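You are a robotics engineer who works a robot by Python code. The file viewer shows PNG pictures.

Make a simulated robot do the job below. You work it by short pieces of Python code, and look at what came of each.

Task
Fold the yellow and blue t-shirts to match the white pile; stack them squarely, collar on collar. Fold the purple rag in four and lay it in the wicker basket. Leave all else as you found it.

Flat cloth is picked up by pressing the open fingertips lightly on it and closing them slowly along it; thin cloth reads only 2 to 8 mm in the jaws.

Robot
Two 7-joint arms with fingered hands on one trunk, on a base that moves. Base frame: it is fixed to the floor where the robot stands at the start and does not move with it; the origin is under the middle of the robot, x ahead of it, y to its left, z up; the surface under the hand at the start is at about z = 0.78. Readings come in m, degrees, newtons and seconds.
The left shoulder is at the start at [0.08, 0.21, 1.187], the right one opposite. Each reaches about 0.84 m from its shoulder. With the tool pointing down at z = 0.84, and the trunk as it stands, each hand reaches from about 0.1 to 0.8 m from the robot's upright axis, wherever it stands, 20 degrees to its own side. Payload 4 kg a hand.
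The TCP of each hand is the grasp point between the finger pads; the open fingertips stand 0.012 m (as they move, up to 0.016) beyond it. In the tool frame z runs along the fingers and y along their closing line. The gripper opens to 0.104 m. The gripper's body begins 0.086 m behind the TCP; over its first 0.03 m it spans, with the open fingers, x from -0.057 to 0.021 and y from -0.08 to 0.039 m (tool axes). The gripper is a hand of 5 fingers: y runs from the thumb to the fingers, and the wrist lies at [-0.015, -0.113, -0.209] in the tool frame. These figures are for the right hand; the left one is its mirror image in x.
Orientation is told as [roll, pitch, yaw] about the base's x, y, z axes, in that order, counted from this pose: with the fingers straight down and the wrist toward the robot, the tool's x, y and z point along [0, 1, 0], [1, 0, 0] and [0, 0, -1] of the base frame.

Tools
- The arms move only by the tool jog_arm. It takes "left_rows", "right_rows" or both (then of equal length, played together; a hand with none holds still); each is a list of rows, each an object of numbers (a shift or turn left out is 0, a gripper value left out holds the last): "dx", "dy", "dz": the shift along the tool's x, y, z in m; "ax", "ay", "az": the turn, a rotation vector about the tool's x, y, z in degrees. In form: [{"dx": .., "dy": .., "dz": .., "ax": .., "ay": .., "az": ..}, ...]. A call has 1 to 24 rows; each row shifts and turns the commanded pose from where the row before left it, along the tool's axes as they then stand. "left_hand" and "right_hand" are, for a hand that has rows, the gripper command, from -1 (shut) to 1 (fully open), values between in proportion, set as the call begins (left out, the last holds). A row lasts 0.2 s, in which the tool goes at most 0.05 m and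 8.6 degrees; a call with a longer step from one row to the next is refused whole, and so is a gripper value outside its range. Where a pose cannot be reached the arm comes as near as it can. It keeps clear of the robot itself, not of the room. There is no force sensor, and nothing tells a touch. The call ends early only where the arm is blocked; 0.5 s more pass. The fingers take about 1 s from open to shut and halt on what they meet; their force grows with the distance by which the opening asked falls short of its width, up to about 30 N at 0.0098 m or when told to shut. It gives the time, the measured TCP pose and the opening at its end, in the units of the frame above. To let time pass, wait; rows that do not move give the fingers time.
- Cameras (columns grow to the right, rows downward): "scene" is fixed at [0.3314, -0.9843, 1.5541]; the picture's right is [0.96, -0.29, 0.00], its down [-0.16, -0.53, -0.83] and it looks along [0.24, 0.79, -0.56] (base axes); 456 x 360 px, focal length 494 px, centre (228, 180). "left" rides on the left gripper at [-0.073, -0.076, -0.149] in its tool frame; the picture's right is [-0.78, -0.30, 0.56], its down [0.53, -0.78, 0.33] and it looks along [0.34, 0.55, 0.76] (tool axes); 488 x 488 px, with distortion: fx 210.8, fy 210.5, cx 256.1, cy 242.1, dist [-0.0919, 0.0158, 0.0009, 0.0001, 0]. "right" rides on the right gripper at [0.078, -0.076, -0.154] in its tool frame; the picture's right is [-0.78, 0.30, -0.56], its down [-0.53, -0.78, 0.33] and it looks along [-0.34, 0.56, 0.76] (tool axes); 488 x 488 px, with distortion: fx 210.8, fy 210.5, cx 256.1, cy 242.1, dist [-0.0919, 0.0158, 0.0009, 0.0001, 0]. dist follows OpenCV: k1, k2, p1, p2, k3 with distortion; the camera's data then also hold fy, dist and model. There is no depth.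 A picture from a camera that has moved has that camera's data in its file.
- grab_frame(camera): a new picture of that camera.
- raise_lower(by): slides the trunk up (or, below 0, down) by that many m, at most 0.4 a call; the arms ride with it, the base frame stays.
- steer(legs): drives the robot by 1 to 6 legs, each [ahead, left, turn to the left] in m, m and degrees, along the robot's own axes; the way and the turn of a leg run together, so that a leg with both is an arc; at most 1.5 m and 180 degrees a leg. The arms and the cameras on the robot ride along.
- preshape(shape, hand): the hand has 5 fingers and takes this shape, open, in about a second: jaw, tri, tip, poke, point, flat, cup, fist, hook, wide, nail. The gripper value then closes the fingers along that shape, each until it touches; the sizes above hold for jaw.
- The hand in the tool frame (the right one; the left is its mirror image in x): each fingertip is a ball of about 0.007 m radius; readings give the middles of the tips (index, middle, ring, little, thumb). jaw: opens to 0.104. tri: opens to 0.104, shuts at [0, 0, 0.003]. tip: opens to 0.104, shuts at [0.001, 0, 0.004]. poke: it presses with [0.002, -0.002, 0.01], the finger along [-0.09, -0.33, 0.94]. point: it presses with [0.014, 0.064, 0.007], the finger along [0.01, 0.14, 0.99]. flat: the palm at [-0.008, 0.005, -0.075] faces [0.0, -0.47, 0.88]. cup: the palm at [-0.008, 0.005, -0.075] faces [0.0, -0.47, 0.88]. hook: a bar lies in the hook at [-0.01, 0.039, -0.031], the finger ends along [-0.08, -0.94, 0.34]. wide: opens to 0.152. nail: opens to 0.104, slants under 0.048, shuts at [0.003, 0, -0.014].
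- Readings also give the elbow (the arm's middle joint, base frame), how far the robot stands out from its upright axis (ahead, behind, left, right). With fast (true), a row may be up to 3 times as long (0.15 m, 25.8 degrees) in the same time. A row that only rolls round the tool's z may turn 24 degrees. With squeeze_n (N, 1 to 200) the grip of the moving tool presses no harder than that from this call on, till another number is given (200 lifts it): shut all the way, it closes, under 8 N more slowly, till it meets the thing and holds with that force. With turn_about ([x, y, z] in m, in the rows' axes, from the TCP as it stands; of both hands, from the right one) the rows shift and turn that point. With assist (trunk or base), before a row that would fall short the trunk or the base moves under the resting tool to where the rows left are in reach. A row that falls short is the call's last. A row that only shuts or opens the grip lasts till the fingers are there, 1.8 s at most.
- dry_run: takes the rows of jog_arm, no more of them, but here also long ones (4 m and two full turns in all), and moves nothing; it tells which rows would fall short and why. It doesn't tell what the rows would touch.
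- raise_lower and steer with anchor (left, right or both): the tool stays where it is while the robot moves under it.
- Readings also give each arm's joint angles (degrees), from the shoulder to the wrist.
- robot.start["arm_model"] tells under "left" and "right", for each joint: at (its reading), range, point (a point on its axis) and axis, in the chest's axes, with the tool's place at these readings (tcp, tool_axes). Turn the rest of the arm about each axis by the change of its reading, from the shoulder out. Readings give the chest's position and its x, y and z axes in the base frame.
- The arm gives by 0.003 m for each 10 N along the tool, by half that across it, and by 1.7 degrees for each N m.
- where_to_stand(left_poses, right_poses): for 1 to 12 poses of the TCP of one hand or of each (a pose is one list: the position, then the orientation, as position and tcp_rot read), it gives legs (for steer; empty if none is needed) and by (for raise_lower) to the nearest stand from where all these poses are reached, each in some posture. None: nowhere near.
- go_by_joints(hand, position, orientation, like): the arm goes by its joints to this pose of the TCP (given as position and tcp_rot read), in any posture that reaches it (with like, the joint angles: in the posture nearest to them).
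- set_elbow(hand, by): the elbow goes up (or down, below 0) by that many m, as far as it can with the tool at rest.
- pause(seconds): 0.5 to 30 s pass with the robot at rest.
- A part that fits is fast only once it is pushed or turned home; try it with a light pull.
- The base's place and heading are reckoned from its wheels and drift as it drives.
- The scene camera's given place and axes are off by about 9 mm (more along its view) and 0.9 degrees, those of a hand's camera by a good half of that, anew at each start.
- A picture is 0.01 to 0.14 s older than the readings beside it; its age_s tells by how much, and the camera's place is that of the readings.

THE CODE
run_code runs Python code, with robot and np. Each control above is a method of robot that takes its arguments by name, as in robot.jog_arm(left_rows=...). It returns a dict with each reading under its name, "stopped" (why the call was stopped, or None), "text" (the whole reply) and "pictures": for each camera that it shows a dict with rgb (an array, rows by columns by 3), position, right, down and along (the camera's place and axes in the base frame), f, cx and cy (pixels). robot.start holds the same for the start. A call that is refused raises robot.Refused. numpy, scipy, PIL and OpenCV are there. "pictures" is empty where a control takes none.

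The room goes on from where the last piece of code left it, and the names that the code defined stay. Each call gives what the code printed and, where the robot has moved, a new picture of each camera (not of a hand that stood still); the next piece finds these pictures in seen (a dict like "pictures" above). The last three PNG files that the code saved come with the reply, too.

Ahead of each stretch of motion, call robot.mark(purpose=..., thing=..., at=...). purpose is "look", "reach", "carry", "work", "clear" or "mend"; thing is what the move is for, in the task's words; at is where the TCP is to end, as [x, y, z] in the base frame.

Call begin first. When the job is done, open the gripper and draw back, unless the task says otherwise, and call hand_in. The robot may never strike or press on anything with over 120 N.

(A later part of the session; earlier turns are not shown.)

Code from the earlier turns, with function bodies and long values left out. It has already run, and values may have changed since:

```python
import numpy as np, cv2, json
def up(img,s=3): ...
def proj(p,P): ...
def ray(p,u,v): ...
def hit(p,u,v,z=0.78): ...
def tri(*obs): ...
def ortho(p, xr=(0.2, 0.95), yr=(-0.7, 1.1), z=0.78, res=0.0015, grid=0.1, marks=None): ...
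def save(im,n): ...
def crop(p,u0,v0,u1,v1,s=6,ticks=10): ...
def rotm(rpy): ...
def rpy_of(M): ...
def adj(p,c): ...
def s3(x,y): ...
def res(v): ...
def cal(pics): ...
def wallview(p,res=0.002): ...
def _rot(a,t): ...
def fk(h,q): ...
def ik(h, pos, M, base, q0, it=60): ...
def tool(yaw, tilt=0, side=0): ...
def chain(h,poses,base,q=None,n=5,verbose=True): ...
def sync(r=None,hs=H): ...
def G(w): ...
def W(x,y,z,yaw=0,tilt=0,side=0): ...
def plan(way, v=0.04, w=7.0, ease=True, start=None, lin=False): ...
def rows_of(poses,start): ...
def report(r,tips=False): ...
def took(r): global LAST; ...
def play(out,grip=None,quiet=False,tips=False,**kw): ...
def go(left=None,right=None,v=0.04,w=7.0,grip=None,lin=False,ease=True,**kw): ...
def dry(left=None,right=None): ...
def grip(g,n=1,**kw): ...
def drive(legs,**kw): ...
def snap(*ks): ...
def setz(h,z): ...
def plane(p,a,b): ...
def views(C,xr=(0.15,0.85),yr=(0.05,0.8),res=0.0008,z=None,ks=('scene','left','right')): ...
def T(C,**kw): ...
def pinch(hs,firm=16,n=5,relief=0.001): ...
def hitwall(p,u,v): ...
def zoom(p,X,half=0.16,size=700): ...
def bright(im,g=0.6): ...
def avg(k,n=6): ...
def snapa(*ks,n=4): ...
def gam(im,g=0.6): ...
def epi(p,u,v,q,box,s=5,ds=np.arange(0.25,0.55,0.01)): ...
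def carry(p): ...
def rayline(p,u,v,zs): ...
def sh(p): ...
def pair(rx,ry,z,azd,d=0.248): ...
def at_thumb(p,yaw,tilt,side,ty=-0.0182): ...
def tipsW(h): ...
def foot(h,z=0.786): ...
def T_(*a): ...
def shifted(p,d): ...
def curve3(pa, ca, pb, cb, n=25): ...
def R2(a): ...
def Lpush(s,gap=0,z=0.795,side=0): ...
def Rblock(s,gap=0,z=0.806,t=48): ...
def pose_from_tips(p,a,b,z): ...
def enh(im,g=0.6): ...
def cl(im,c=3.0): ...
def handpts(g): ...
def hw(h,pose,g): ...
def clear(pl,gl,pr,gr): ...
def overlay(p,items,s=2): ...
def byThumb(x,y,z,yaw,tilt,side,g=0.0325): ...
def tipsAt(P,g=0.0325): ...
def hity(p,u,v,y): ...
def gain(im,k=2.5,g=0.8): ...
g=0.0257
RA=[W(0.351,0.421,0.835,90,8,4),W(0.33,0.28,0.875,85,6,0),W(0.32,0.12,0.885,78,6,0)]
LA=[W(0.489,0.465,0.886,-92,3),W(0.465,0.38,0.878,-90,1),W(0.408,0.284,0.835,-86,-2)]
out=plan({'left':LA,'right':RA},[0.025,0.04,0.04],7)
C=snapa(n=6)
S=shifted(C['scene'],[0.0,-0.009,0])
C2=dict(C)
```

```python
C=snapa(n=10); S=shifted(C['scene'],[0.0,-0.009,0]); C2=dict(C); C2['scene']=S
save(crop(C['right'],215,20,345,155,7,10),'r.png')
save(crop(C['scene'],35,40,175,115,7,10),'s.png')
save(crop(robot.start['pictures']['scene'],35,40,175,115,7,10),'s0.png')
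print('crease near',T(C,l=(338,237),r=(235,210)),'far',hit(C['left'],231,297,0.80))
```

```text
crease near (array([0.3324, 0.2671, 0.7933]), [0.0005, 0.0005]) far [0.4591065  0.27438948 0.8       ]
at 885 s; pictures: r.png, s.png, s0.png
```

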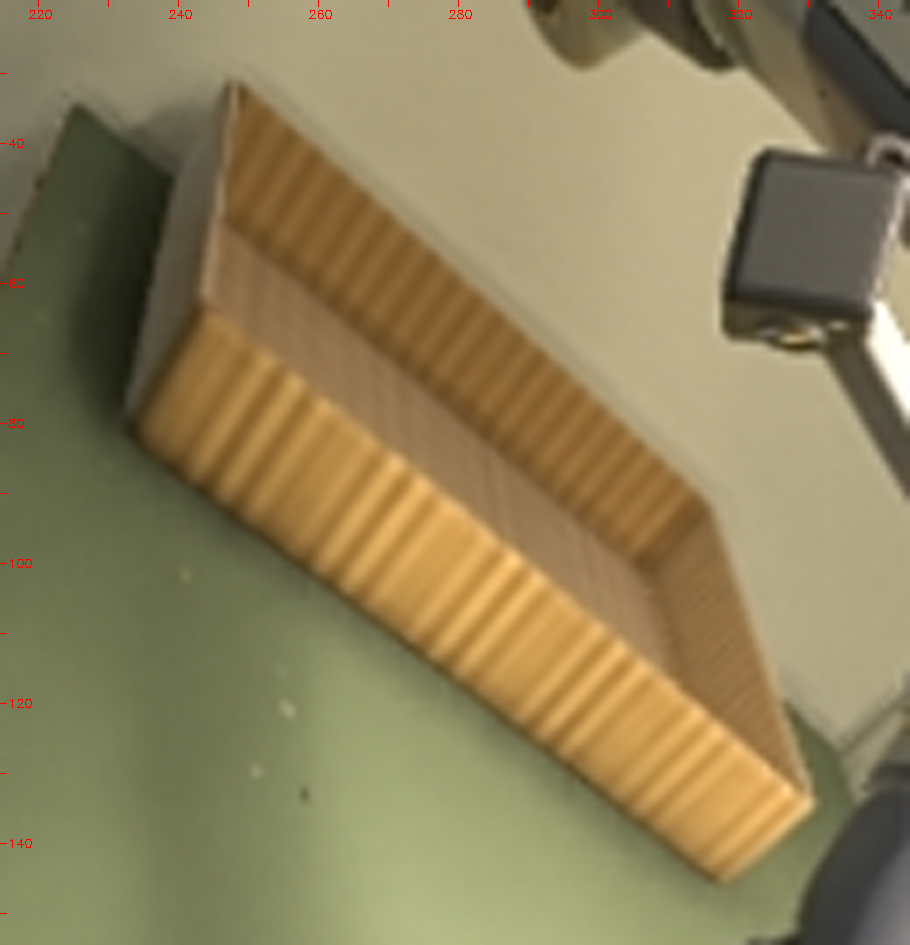

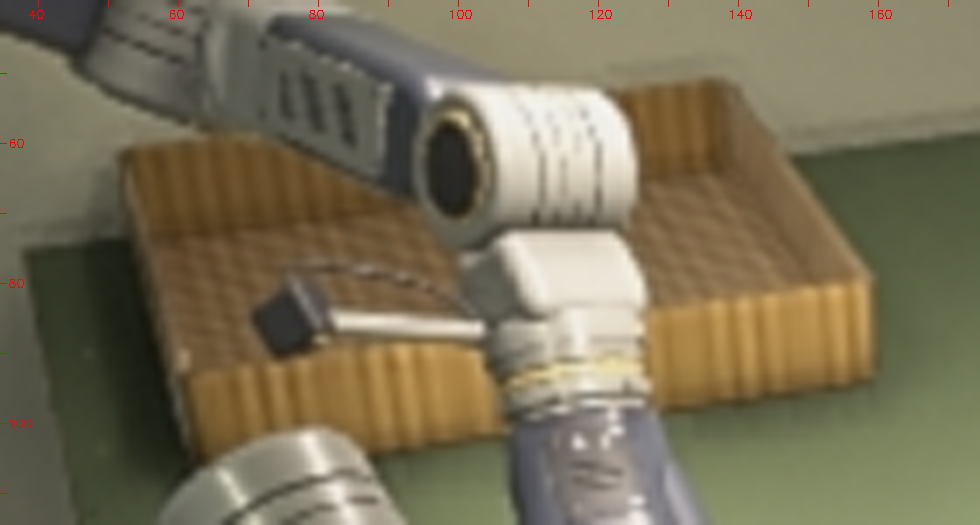

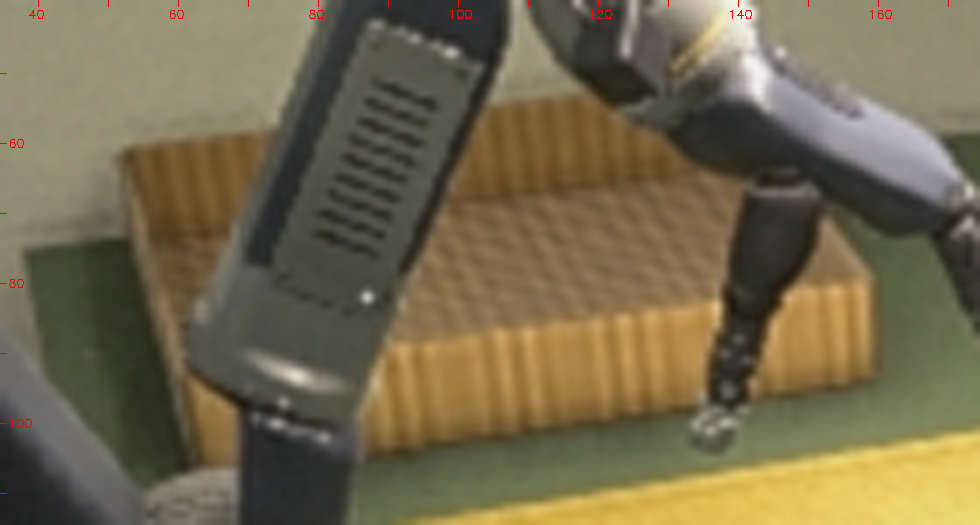

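```python
for nm,r_,s_ in [('rim near-front',(243.5,63.5),(61,93)),('rim near-back',(330.5,134),(158.5,79)),('foot near-back',(318,145.5),(159,93.5)),('rim far-front',(247.5,31.5),(52,61)),('rim far-back',(315.5,91),(138,51)),('floor far-back',(307.5,100),(137.5,64))]:
    print(nm,T(C2,r=r_,s=s_))
print('foot near-front',hit(C['right'],233,80,0.781),'foot near-back',hit(C['right'],318,145.5,0.781))
print('counter far-front corner',hit(C['right'],225.5,34.5,0.781),hit(S,38,75.5,0.781))
for z in (0.785,0.79,0.795): print(z,hit(C['right'],307.5,100,z).round(3),hit(S,137.5,64,z).round(3),hit(C['right'],247,51,z).round(3),hit(S,55.5,73.5,z).round(3))
```

```text
rim near-front (array([0.2552, 0.6327, 0.8661]), [0.0051, 0.0051])
rim near-back (array([0.5922, 0.7061, 0.8536]), [0.0016, 0.0016])
foot near-back (array([0.5887, 0.6975, 0.802 ]), [0.0004, 0.0004])
rim far-front (array([0.2311, 0.9756, 0.8555]), [0.0095, 0.0095])
rim far-back (array([0.5621, 1.0012, 0.8588]), [0.0041, 0.0041])
floor far-back (array([0.5493, 0.9597, 0.8218]), [0.0017, 0.0017])
foot near-front [0.26359689 0.73660295 0.781     ] foot near-back [0.62196736 0.75669339 0.781     ]
counter far-front corner [0.18019861 1.05757895 0.781     ] [0.15494946 1.04234479 0.781     ]
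0.785 [0.606 1.115 0.785] [0.56  1.062 0.785] [0.273 1.058 0.785] [0.223 1.037 0.785]
0.79 [0.598 1.093 0.79 ] [0.558 1.048 0.79 ] [0.272 1.038 0.79 ] [0.224 1.023 0.79 ]
0.795 [0.59  1.071 0.795] [0.557 1.035 0.795] [0.271 1.017 0.795] [0.225 1.01  0.795]
at 885 s; pictures: none, as the robot has not moved
```

```python
PL=W(0.398,0.286,0.7922,-87,-4)
robot.mark(purpose='reach',thing='purple rag, folded: pinch its closed crease',at=[0.398,0.286,0.792])
go([W(0.399,0.286,0.81,-87,-4),PL],None,v=[0.018,0.008],grip={'left':0.046},tips=True)
play({'left':[PL]*7},{'left':0},squeeze_n=7.5,tips=True)
C=snapa(n=5)
save(crop(C['left'],180,180,488,488,3,10),'l.png')
save(gain(crop(C['right'],200,130,340,270,6,10),1.1),'r.png')
save(gain(crop(C['scene'],80,115,175,200,10,10),1.2),'s.png')
```

```text
t=886.1 stop=None base=[-0.0192, 0.3402, -0.3] chest z=1.1874
 l pos=[0.3977, 0.2855, 0.7943] rot=[-0.3, 3.8, -86.9] open=0.0455 err_mm=[-0.3 -0.5  2.1] 0.4deg elb=[0.284, 0.661, 1.0199] q=[22, 56, -90, 83, 72, -56, -29]
   tips=[[-0.0066, 0.0301, 0.0038], [0.0112, 0.03, 0.0039], [0.0279, 0.0309, -0.0004], [0.0433, 0.0328, -0.0129], [-0.0004, -0.0308, 0.0034]] z=[0.7885 0.7884 0.7925 0.8048 0.793 ]
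 r pos=[0.3197, 0.1195, 0.8851] rot=[-0.1, -6.2, 77.7] open=0.0374 err_mm=[-0.3 -0.5  0.1] 0.4deg elb=[0.028, -0.095, 0.99] q=[92, 49, -88, 112, -90, 85, 119]
   tips=[[0.006, 0.0252, 0.0044], [-0.0109, 0.0245, 0.0036], [-0.0264, 0.026, 0.0], [-0.0434, 0.0281, -0.0118], [0.0, -0.026, 0.002]] z=[0.8834 0.8842 0.888  0.8999 0.8803]
t=888.4 stop=None base=[-0.0192, 0.3402, -0.3] chest z=1.1874
 l pos=[0.3975, 0.2852, 0.7949] rot=[-0.2, 4.3, -86.8] open=0.0 err_mm=[-0.5 -0.8  2.7] 0.4deg elb=[0.286, 0.66, 1.022] q=[22, 56, -90, 83, 72, -57, -29]
   tips=[[-0.0073, 0.0045, 0.0044], [0.0114, 0.0051, 0.0054], [0.0287, 0.0001, 0.0008], [0.0424, 0.002, -0.0118], [0.0, -0.0114, 0.0039]] z=[0.7902 0.7891 0.794  0.8064 0.7919]
 r pos=[0.3197, 0.1195, 0.8851] rot=[-0.1, -6.2, 77.7] open=0.0374 err_mm=[-0.3 -0.5  0.1] 0.4deg elb=[0.028, -0.095, 0.99] q=[92, 49, -88, 112, -90, 85, 119]
   tips=[[0.006, 0.0252, 0.0044], [-0.0109, 0.0245, 0.0036], [-0.0264, 0.026, 0.0], [-0.0434, 0.0281, -0.0118], [0.0, -0.026, 0.002]] z=[0.8834 0.8842 0.888  0.8999 0.8803]
at 889 s; pictures: scene, left, l.png, r.png, s.png
```

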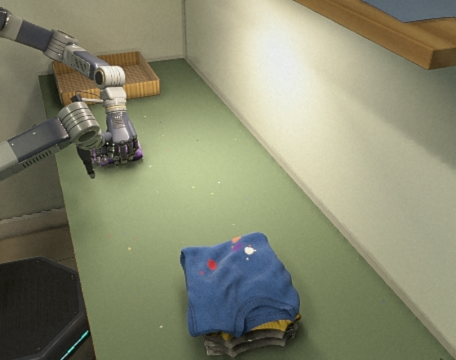

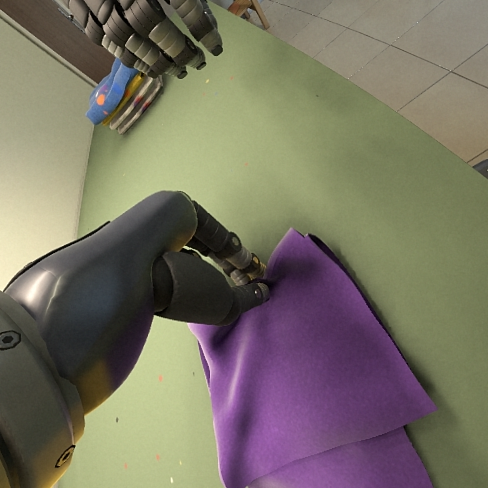

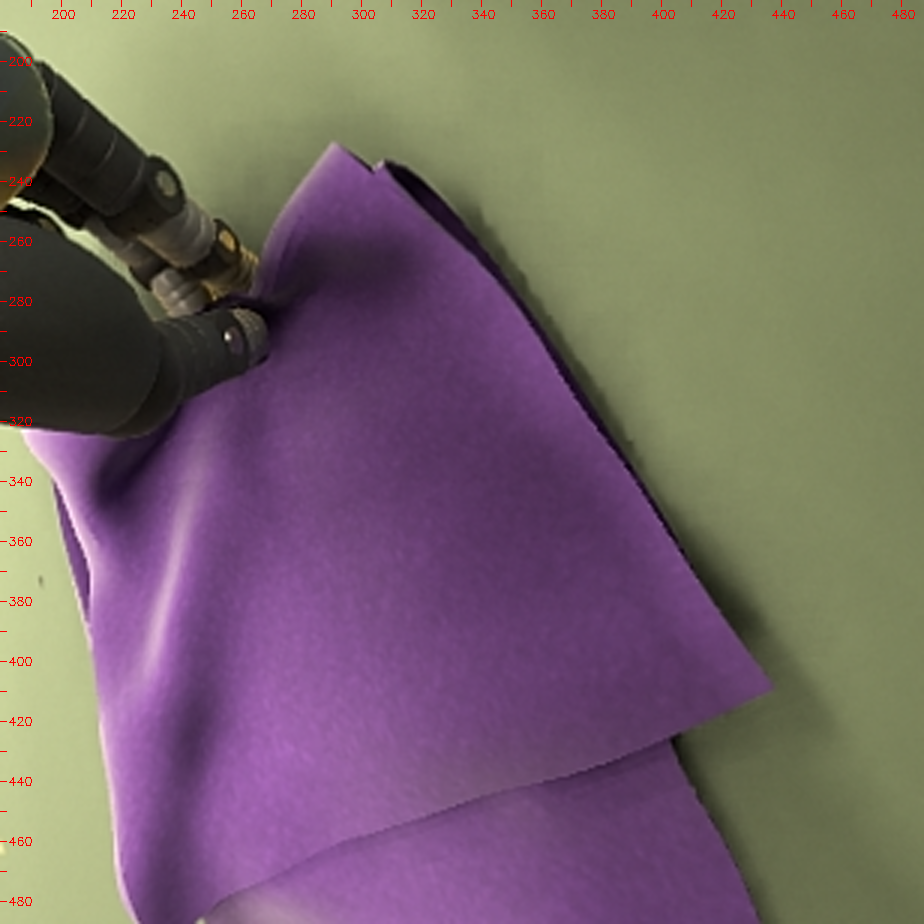

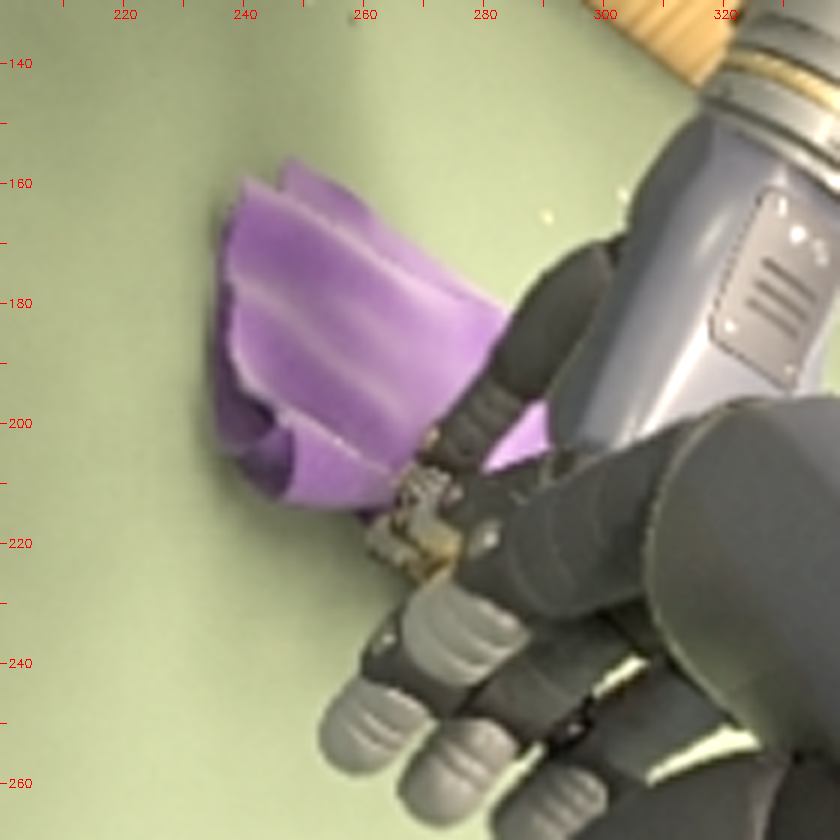

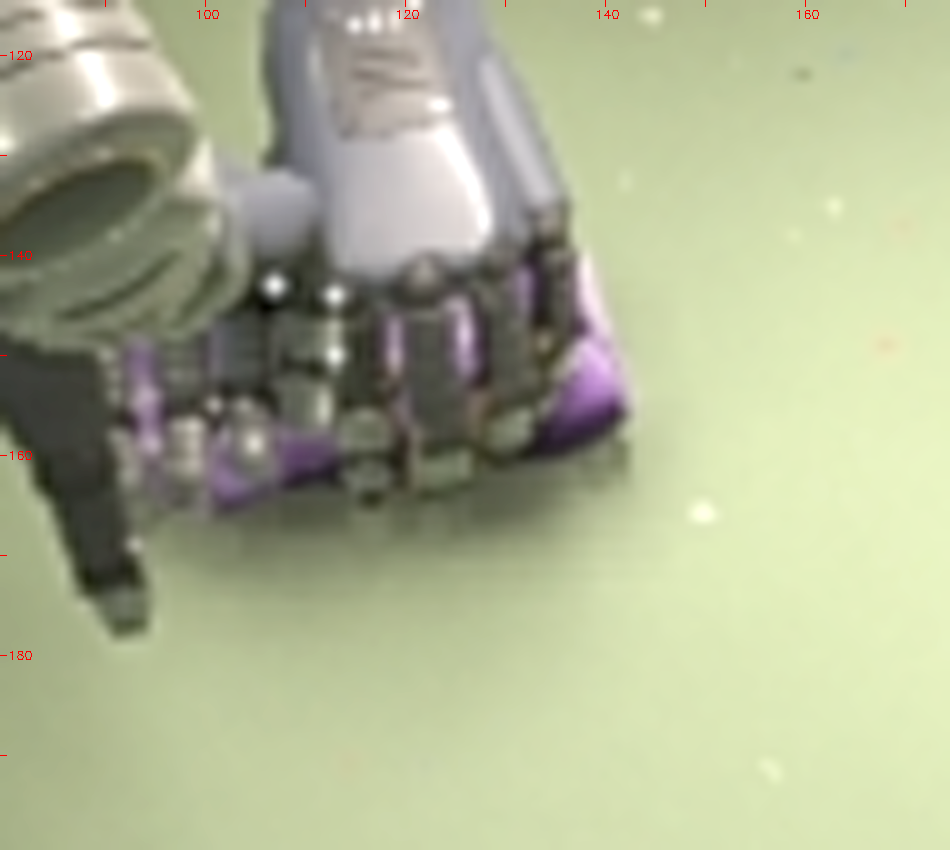

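```python
robot.mark(purpose='carry',thing='purple rag, folded, to the wicker basket',at=[0.398,0.32,0.875])
go([W(0.398,0.292,0.825,-87,-6),W(0.398,0.32,0.875,-87,-6)],None,v=0.013,grip={'left':0},squeeze_n=14,tips=True)
C=snapa(n=5)
save(crop(C['left'],180,180,488,488,3,10),'l.png')
save(gain(crop(C['right'],210,110,350,250,6,10),1.1),'r.png')
save(gain(crop(C['scene'],80,105,175,190,10,10),1.2),'s.png')
```

```text
t=890.5 stop=None base=[-0.0192, 0.3402, -0.3] chest z=1.1862
 l pos=[0.3975, 0.3192, 0.877] rot=[-0.1, 5.9, -86.9] open=0.0 err_mm=[-0.5 -0.8  2. ] 0.2deg elb=[0.294, 0.688, 1.058] q=[27, 65, -85, 93, 77, -67, -24]
   tips=[[-0.0022, 0.0054, 0.0039], [0.0104, 0.0028, 0.0043], [0.0287, 0.0001, 0.0008], [0.0424, 0.002, -0.0118], [0.002, -0.011, 0.005]] z=[0.8726 0.8724 0.8761 0.8885 0.8732]
 r pos=[0.3198, 0.1196, 0.8851] rot=[-0.1, -6.1, 77.7] open=0.0374 err_mm=[-0.2 -0.4  0.1] 0.3deg elb=[0.029, -0.095, 0.989] q=[92, 49, -88, 112, -90, 85, 119]
   tips=[[0.006, 0.0252, 0.0044], [-0.0109, 0.0245, 0.0036], [-0.0264, 0.026, 0.0], [-0.0434, 0.0281, -0.0118], [0.0, -0.026, 0.002]] z=[0.8834 0.8841 0.8879 0.8999 0.8803]
at 891 s; pictures: scene, left, l.png, r.png, s.png
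```

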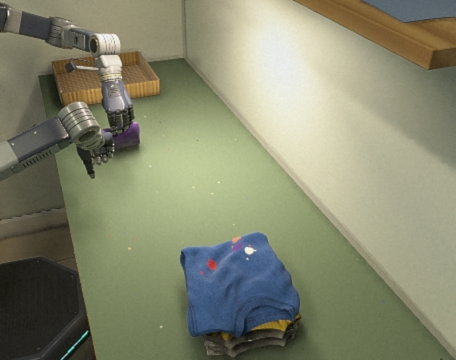

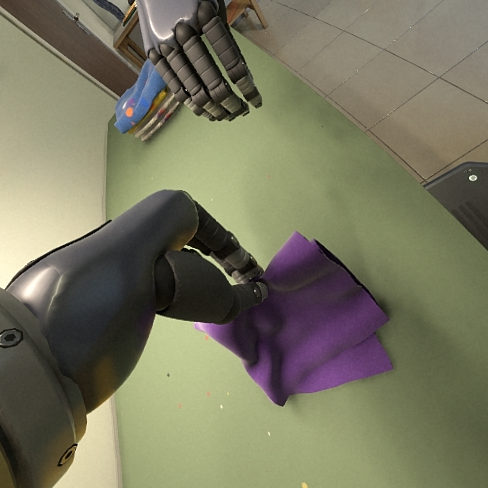

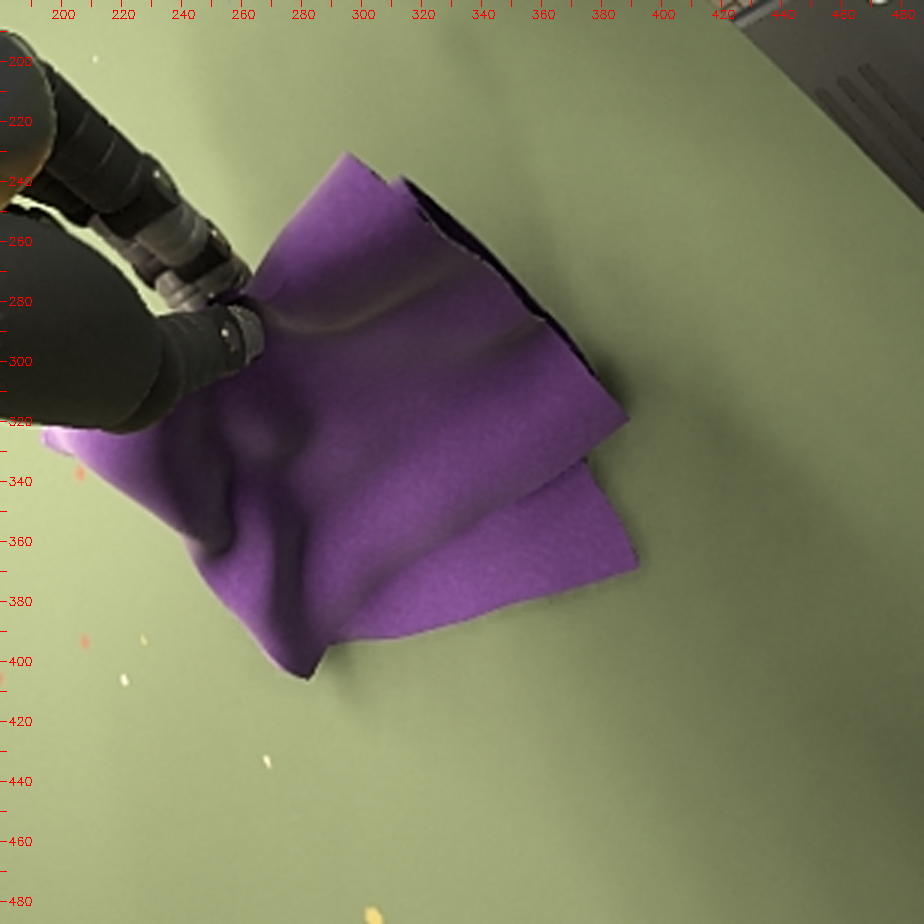

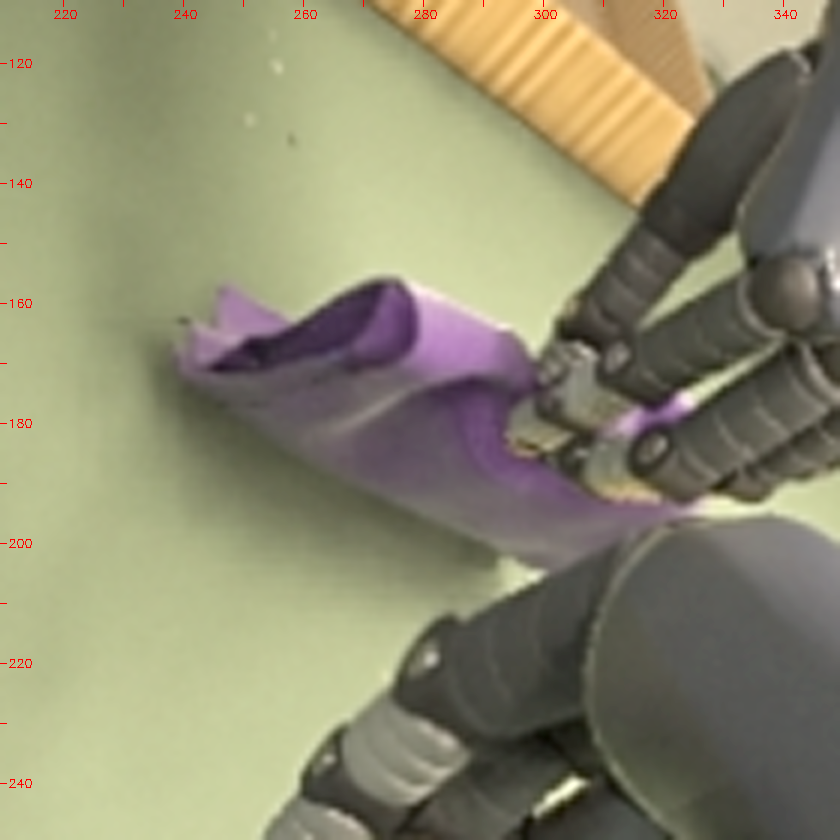

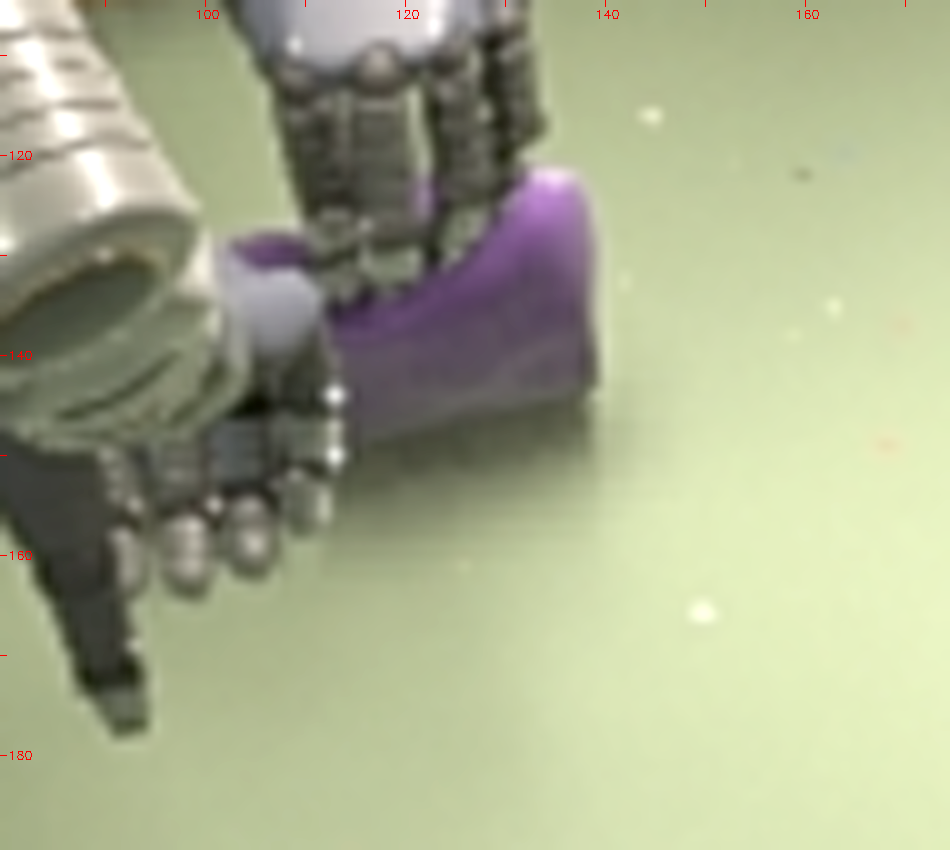

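```python
LW=[W(0.398,0.37,0.95,-85,-6),W(0.395,0.46,1.03,-68,-4),W(0.378,0.70,1.045,-25,-1),W(0.352,0.875,1.02,4,0)]
LD=[W(0.35,0.875,0.95,4,-4),W(0.41,0.88,0.87,4,-10),W(0.48,0.885,0.81,4,-15)]
dry(LW+LD,None)
chain('left',[(0.398,0.32,0.875,-87,-6),(0.398,0.37,0.95,-85,-6),(0.395,0.46,1.03,-68,-4),(0.378,0.70,1.045,-25,-1),(0.352,0.875,1.02,4,0),(0.35,0.875,0.95,4,-4),(0.41,0.88,0.87,4,-10),(0.48,0.885,0.81,4,-15)],(-0.019,0.34,-0.3,1.187),[27, 65, -85, 93, 77, -67, -24])
```

```text
every row is in reach
left fingertips at the last pose, as now bent (base frame): [[0.483, 0.883, 0.806], [0.48, 0.895, 0.807], [0.477, 0.912, 0.811], [0.481, 0.928, 0.823], [0.467, 0.886, 0.811]]
l [  0.4    0.32   0.88 -87.    -6.     0.  ] err 0.000 [ 27.  64. -86.  94.  77. -67. -24.] elb [0.3  0.69 1.06] wr [0.41 0.41 1.1 ]
l [  0.4    0.37   0.95 -85.    -6.     0.  ] err 0.000 [ 35.  72. -78. 101.  86. -76. -23.] elb [0.29 0.73 1.09] wr [0.41 0.46 1.17]
l [  0.4    0.46   1.03 -68.    -4.     0.  ] err 0.000 [ 52.  78. -67. 110.  93. -83. -12.] elb [0.23 0.79 1.12] wr [0.37 0.56 1.25]
l [  0.38   0.7    1.04 -25.    -1.     0.  ] err 0.000 [ 91.  73. -60. 110.  89. -88. -10.] elb [0.05 0.83 1.09] wr [0.28 0.76 1.26]
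l [0.35 0.88 1.02 4.   0.   0.  ] err 0.000 [103.  70. -60.  95.  78. -83. -13.] elb [-0.01  0.82  1.08] wr [0.24 0.88 1.23]
l [ 0.35  0.88  0.95  4.   -4.    0.  ] err 0.000 [104.  64. -68.  93.  72. -80. -15.] elb [-0.01  0.8   1.05] wr [0.25 0.88 1.17]
l [  0.41   0.88   0.87   4.   -10.     0.  ] err 0.000 [ 90.  62. -73.  78.  65. -72. -15.] elb [0.05 0.81 1.04] wr [0.33 0.89 1.1 ]
l [  0.48   0.88   0.81   4.   -15.     0.  ] err 0.000 [ 71.  63. -73.  53.  66. -66. -18.] elb [0.14 0.81 1.05] wr [0.42 0.9  1.04]
at 891 s; pictures: scene
```

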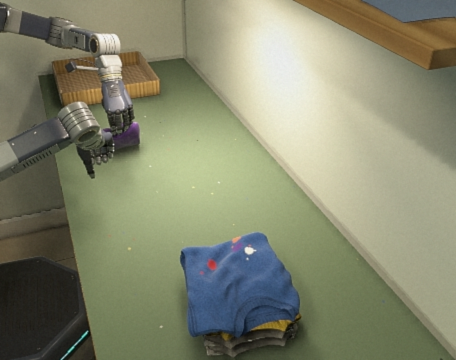

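```python
LW=[W(0.398,0.37,0.95,-85,-6),W(0.395,0.46,1.03,-68,-4),W(0.385,0.69,1.045,-25,-1),W(0.368,0.872,1.025,7,0)]
robot.mark(purpose='carry',thing='purple rag, folded, to the wicker basket',at=[0.368,0.872,1.025])
go(LW,None,v=[0.02,0.028,0.035,0.028],w=5.5,tips=True)
C=snapa(n=6); S=shifted(C['scene'],[0.0,-0.009,0]); C2=dict(C); C2['scene']=S; Cprev=C
save(crop(C['left'],0,0,488,488,2,20),'l.png')
save(gain(crop(C['right'],215,0,365,155,6,10),1.1),'r.png')
save(gain(crop(C['scene'],35,0,175,115,7,10),1.2),'s.png')
```

```text
t=897.6 stop=None base=[-0.0192, 0.3402, -0.3] chest z=1.1875
 l pos=[0.3678, 0.8714, 1.0269] rot=[0.2, 0.0, 6.9] open=0.0 err_mm=[-0.2 -0.6  1.9] 0.2deg elb=[0.015, 0.818, 1.059] q=[96, 67, -54, 95, 71, -88, -8]
   tips=[[-0.002, 0.0036, 0.0036], [0.0104, 0.004, 0.0036], [0.0287, 0.0001, 0.0008], [0.0424, 0.002, -0.0118], [0.002, -0.011, 0.005]] z=[1.0233 1.0233 1.0262 1.0388 1.0219]
 r pos=[0.3197, 0.1207, 0.8859] rot=[-0.1, -6.1, 77.7] open=0.0374 err_mm=[-0.3  0.7  0.9] 0.3deg elb=[0.029, -0.095, 0.99] q=[92, 49, -88, 112, -90, 85, 119]
   tips=[[0.006, 0.0252, 0.0044], [-0.0109, 0.0245, 0.0036], [-0.0264, 0.026, 0.0], [-0.0434, 0.0281, -0.0118], [0.0, -0.026, 0.002]] z=[0.8842 0.8849 0.8887 0.9007 0.8811]
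at 898 s; pictures: scene, left, l.png, r.png, s.png
```

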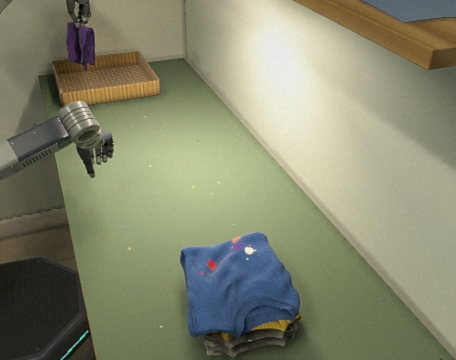

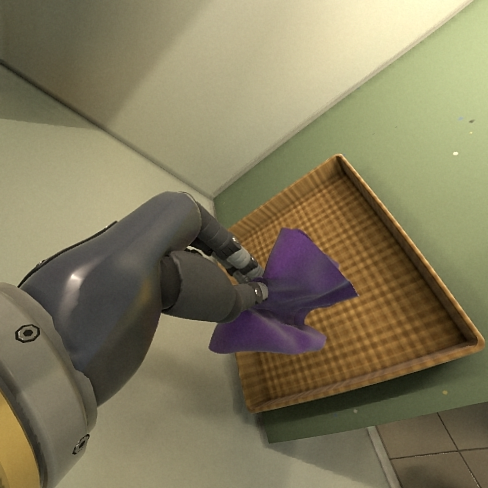

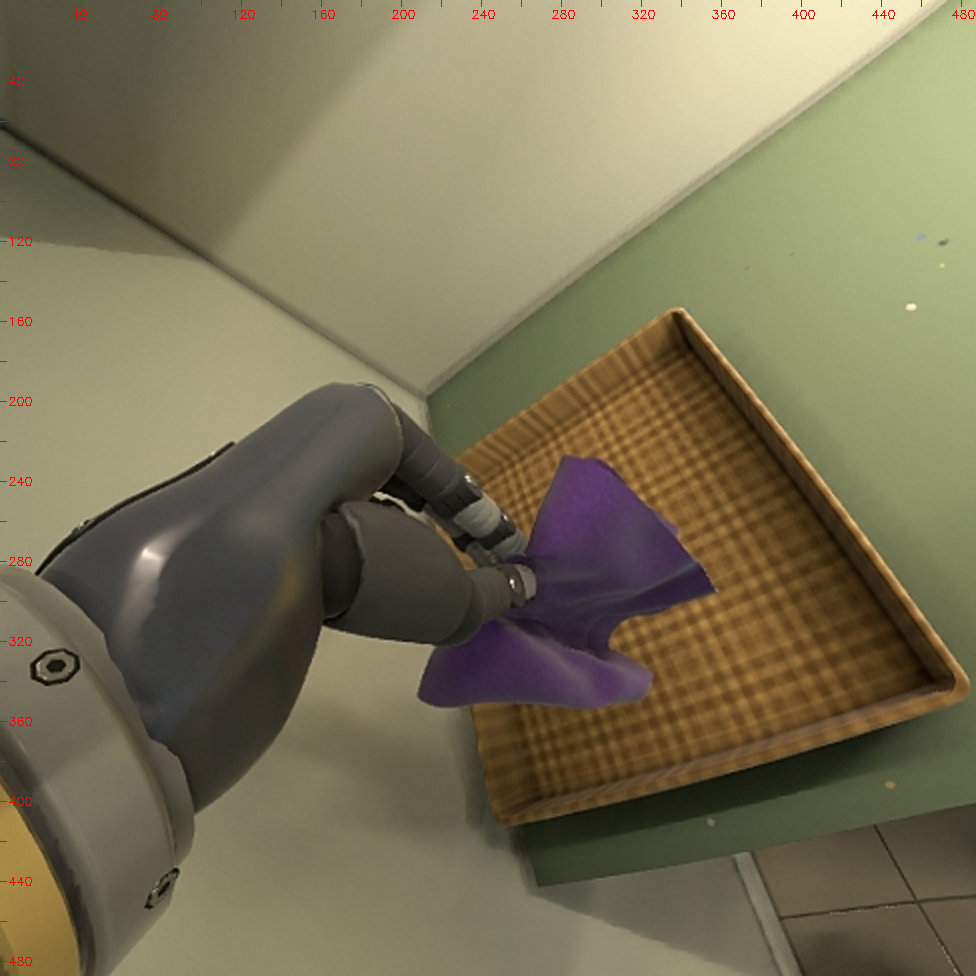

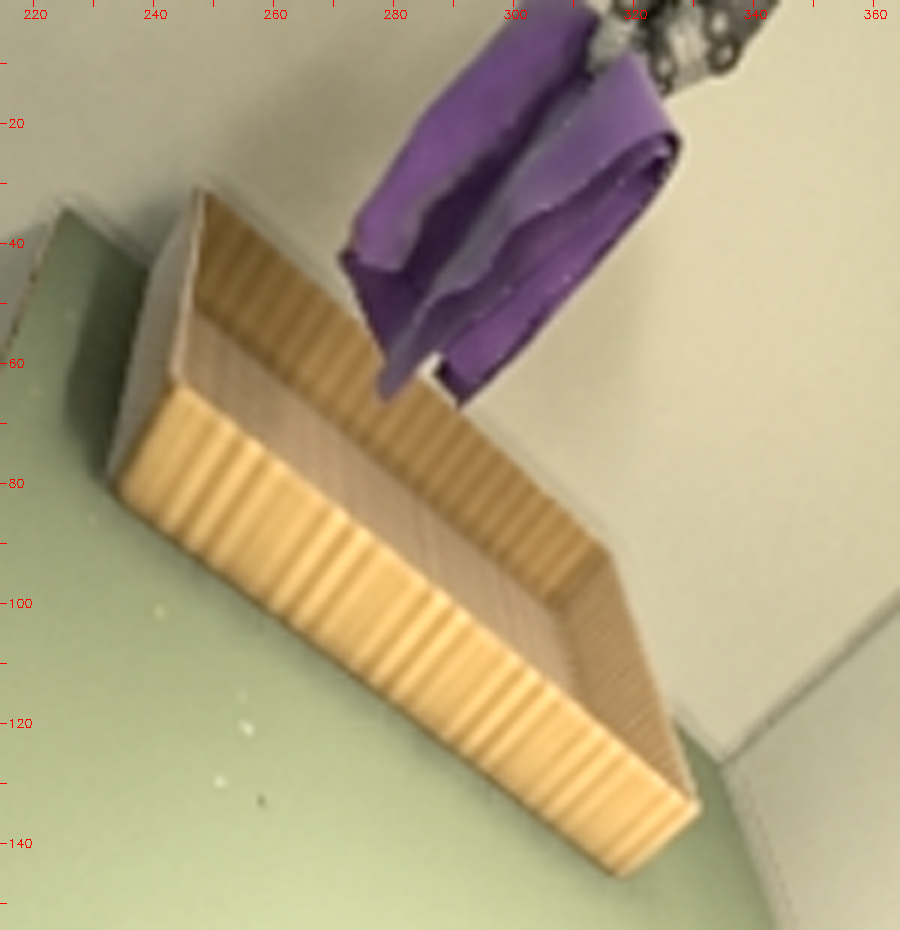

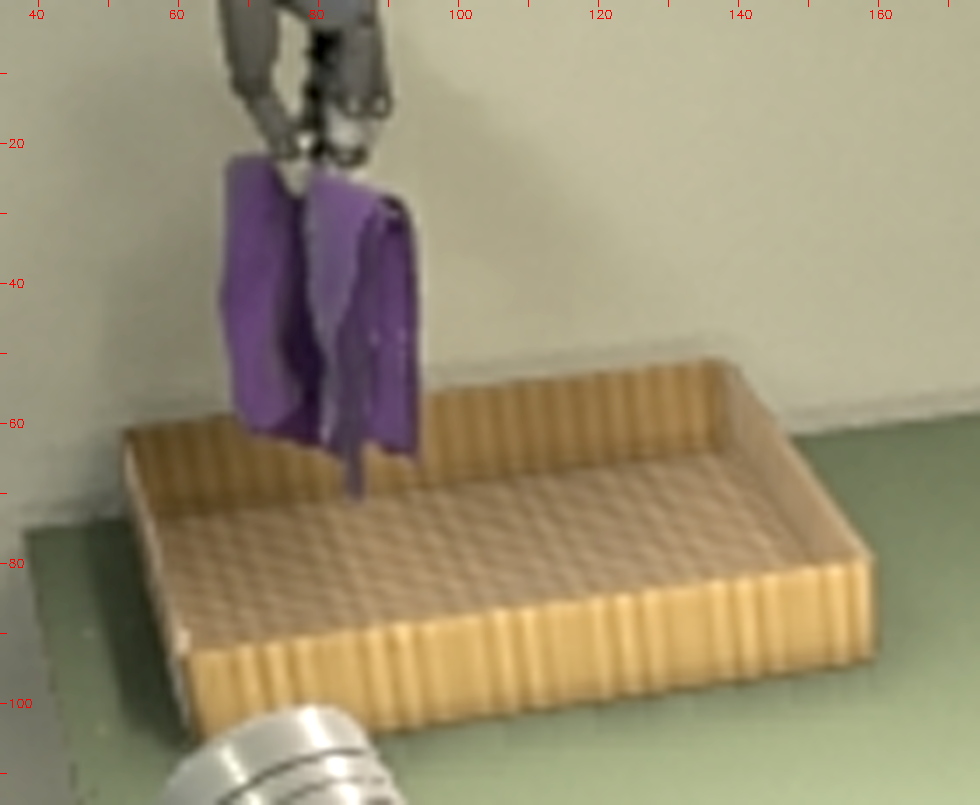

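```python
save(cl(crop(C['left'],230,140,488,430,3,10),1.5),'l.png')
for nm,l_,r_,s_ in [('rim near-front',(485,343),(243.5,63.5),(61,93)),('rim near-back',(338,153),(330.5,134),(158.5,79)),('rim far-front',(251,412),(247.5,31.5),(52,61)),('counter corner',(268,442),(225.5,34.5),(38,75.5))]:
    print(nm,T(C2,l=l_,r=r_),T(C2,l=l_,s=s_))
print('corner B/A',T(C2,l=(358,296),r=(279,66)),T(C2,l=(325,340),r=(271,42)))
for z in (0.781,0.79,0.80): print(z,'floor corners',hit(C['left'],334,176,z).round(3),hit(C['left'],452,341,z).round(3),hit(C['left'],264,391,z).round(3))
print('hang',proj(S,np.array([0.368,0.871,1.023])),[ (uv,hity(S,*uv,y).round(3)) for uv,y in (((85,71),0.82),((93.5,65),0.82),((69,61),0.93),((81,64),0.82))])
save(ortho(C['left'],(0.15,0.70),(0.65,1.10),0.79,0.0006,0.05),'o.png')
```

```text
rim near-front (array([0.2632, 0.7111, 0.8405]), [0.0002, 0.0002]) (array([0.2549, 0.71  , 0.836 ]), [0.0076, 0.0076])
rim near-back (array([0.6101, 0.7374, 0.8444]), [0.0011, 0.0011]) (array([0.6006, 0.737 , 0.847 ]), [0.0062, 0.0062])
rim far-front (array([0.2389, 1.0409, 0.8387]), [0.0013, 0.0013]) (array([0.2272, 1.0477, 0.8323]), [0.0089, 0.0089])
counter corner (array([0.1783, 1.06  , 0.7803]), [0.0013, 0.0013]) (array([0.1616, 1.0737, 0.7655]), [0.01, 0.01])
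corner B/A (array([0.356 , 0.8132, 0.87  ]), [0.0029, 0.0029]) (array([0.3107, 0.8686, 0.8928]), [0.0021, 0.0021])
0.781 floor corners [0.619 0.761 0.781] [0.268 0.731 0.781] [0.258 1.047 0.781]
0.79 floor corners [0.612 0.762 0.79 ] [0.269 0.732 0.79 ] [0.259 1.041 0.79 ]
0.8 floor corners [0.603 0.762 0.8  ] [0.27  0.734 0.8  ] [0.26  1.034 0.8  ]
hang [86.09909419 23.90814967] [((85, 71), array([0.339, 0.82 , 0.867])), ((93.5, 65), array([0.373, 0.82 , 0.887])), ((69, 61), array([0.286, 0.93 , 0.87 ])), ((81, 64), array([0.329, 0.82 , 0.895]))]
at 898 s; pictures: l.png, o.png
```

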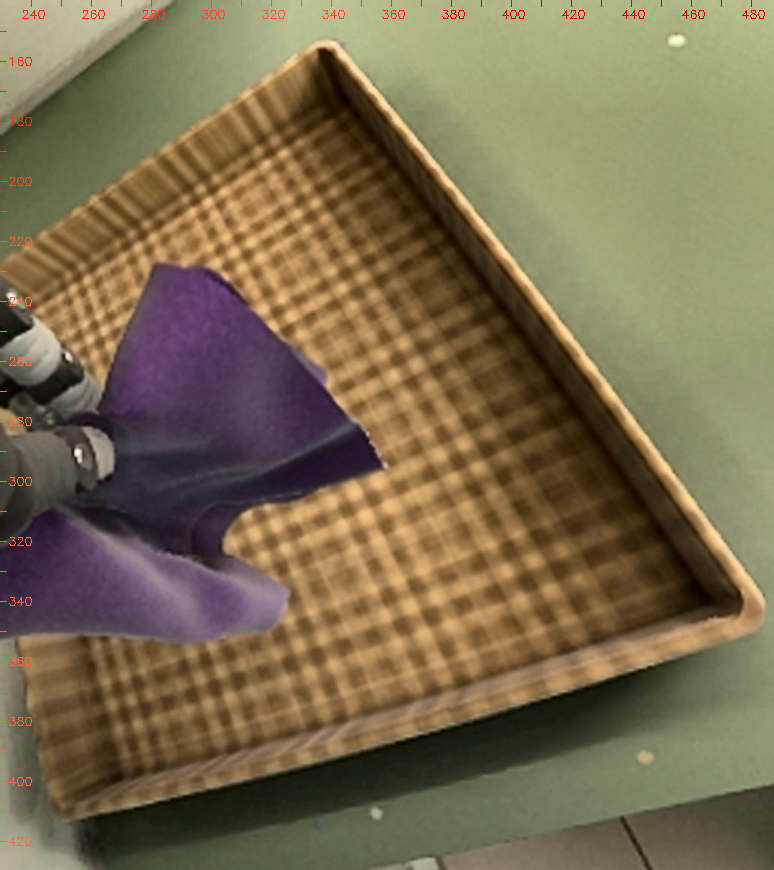

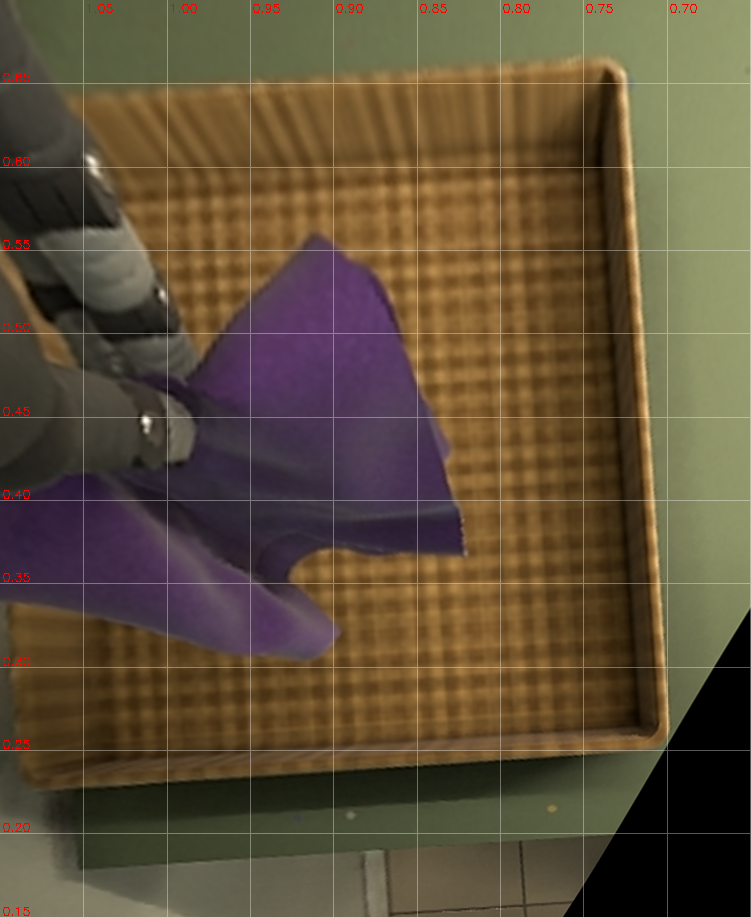

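```python
C=snapa('scene','left','right',n=4)
save(cv2.resize(np.array(C['scene']['rgb']).astype(np.uint8),None,fx=2.5,fy=2.5,interpolation=cv2.INTER_CUBIC),'s.png')
save(cv2.resize(np.array(C['left']['rgb']).astype(np.uint8),None,fx=2,fy=2,interpolation=cv2.INTER_CUBIC),'l.png')
save(cv2.resize(np.array(C['right']['rgb']).astype(np.uint8),None,fx=2,fy=2,interpolation=cv2.INTER_CUBIC),'r.png')
```

```text
at 898 s; pictures: s.png, l.png, r.png
```

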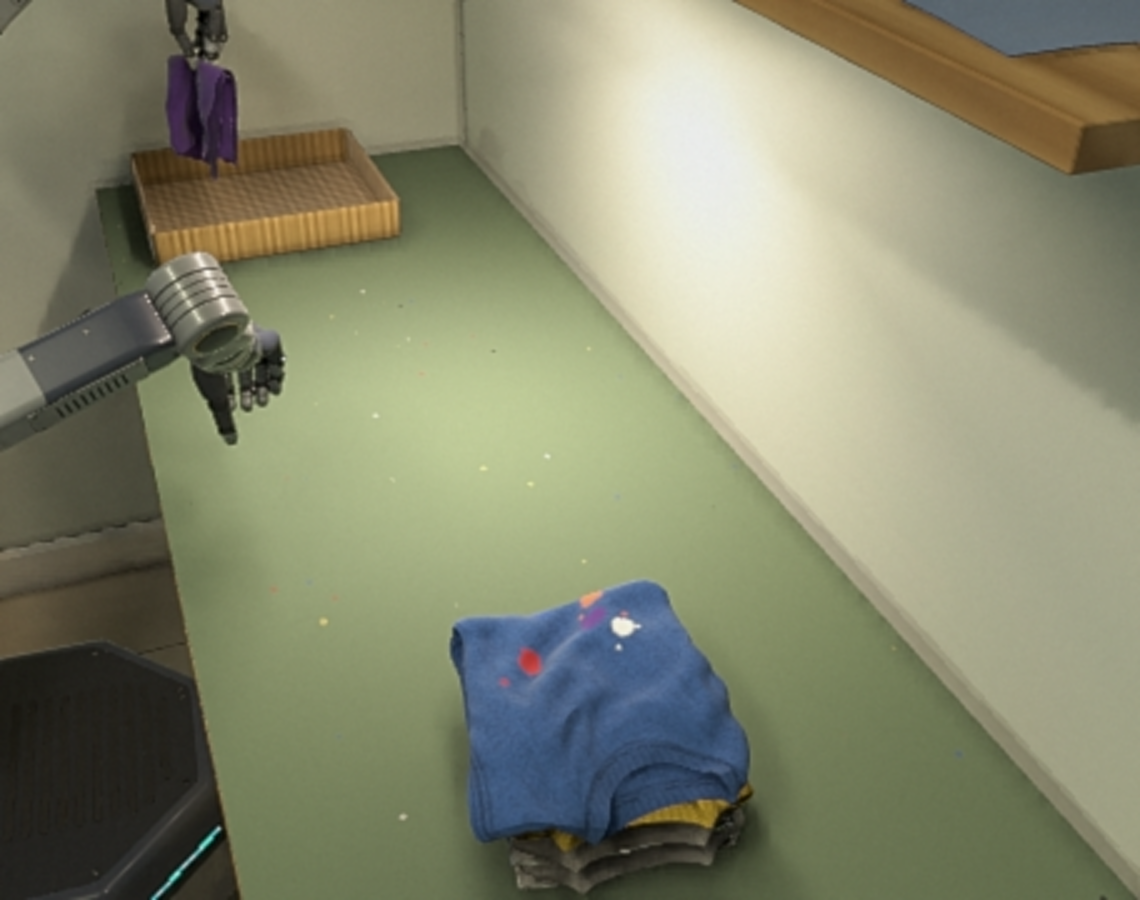

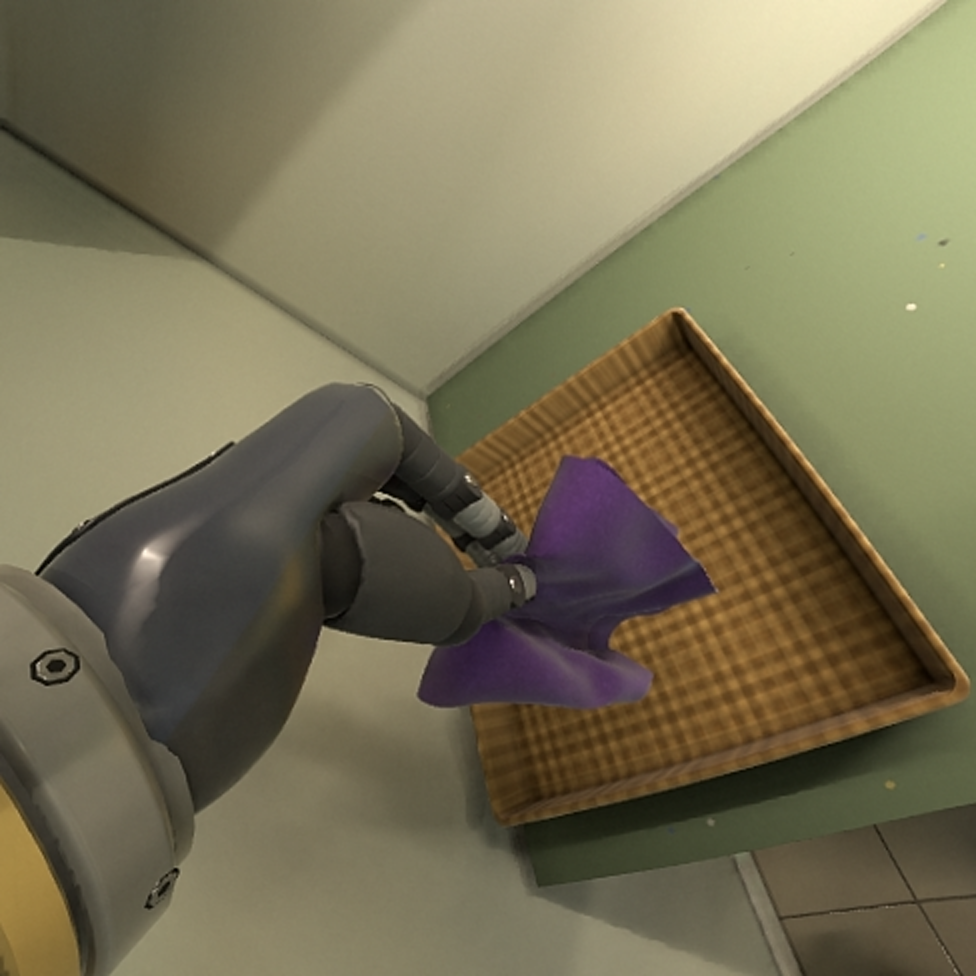

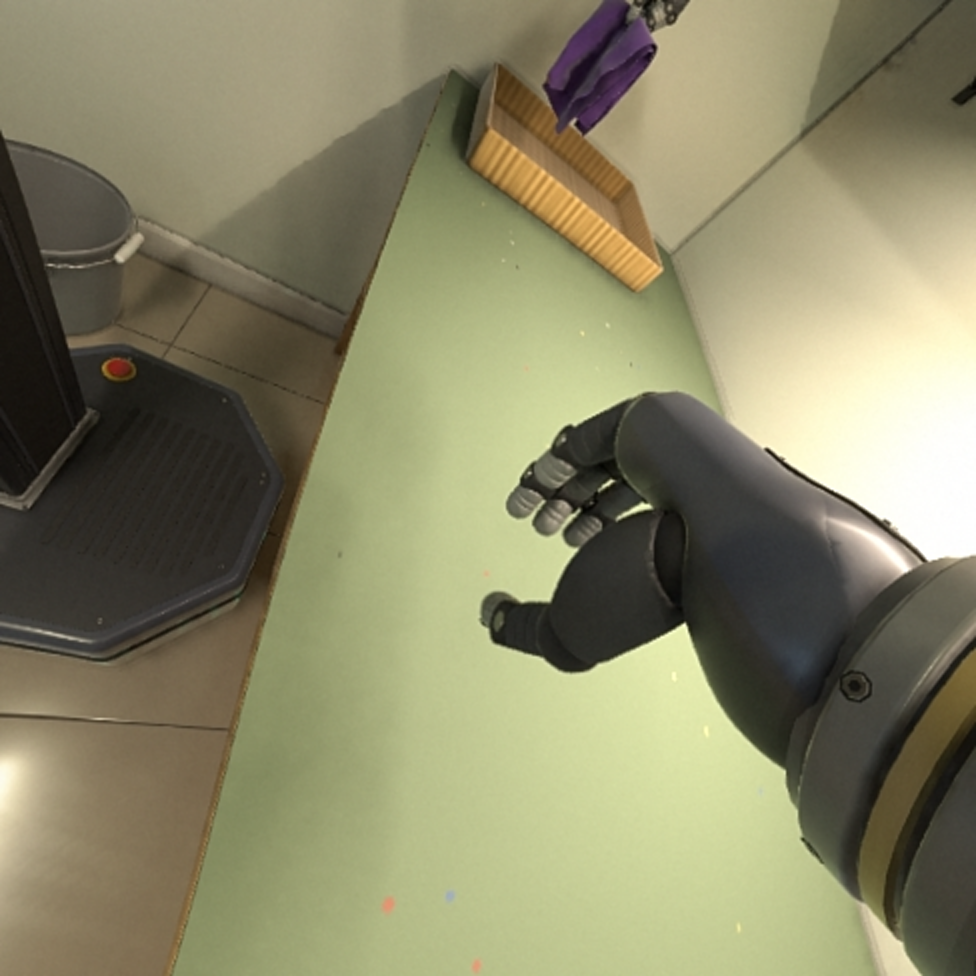

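```python
path=[W(0.352,0.873,0.975,7,0),W(0.352,0.874,0.94,7,0),W(0.385,0.877,0.922,6,-3),W(0.43,0.88,0.902,5,-8),W(0.475,0.883,0.868,5,-12),W(0.505,0.885,0.832,5,-12),W(0.52,0.886,0.805,5,-10)]
dry(path,None)
save(crop(C['scene'],40,0,180,120,8),'s.png')
save(crop(C['right'],220,0,350,150,7),'r.png')
```

```text
every row is in reach
left fingertips at the last pose, as now bent (base frame): [[0.522, 0.884, 0.802], [0.521, 0.896, 0.802], [0.516, 0.914, 0.806], [0.519, 0.929, 0.818], [0.507, 0.887, 0.805]]
at 898 s; pictures: scene, s.png, r.png
```

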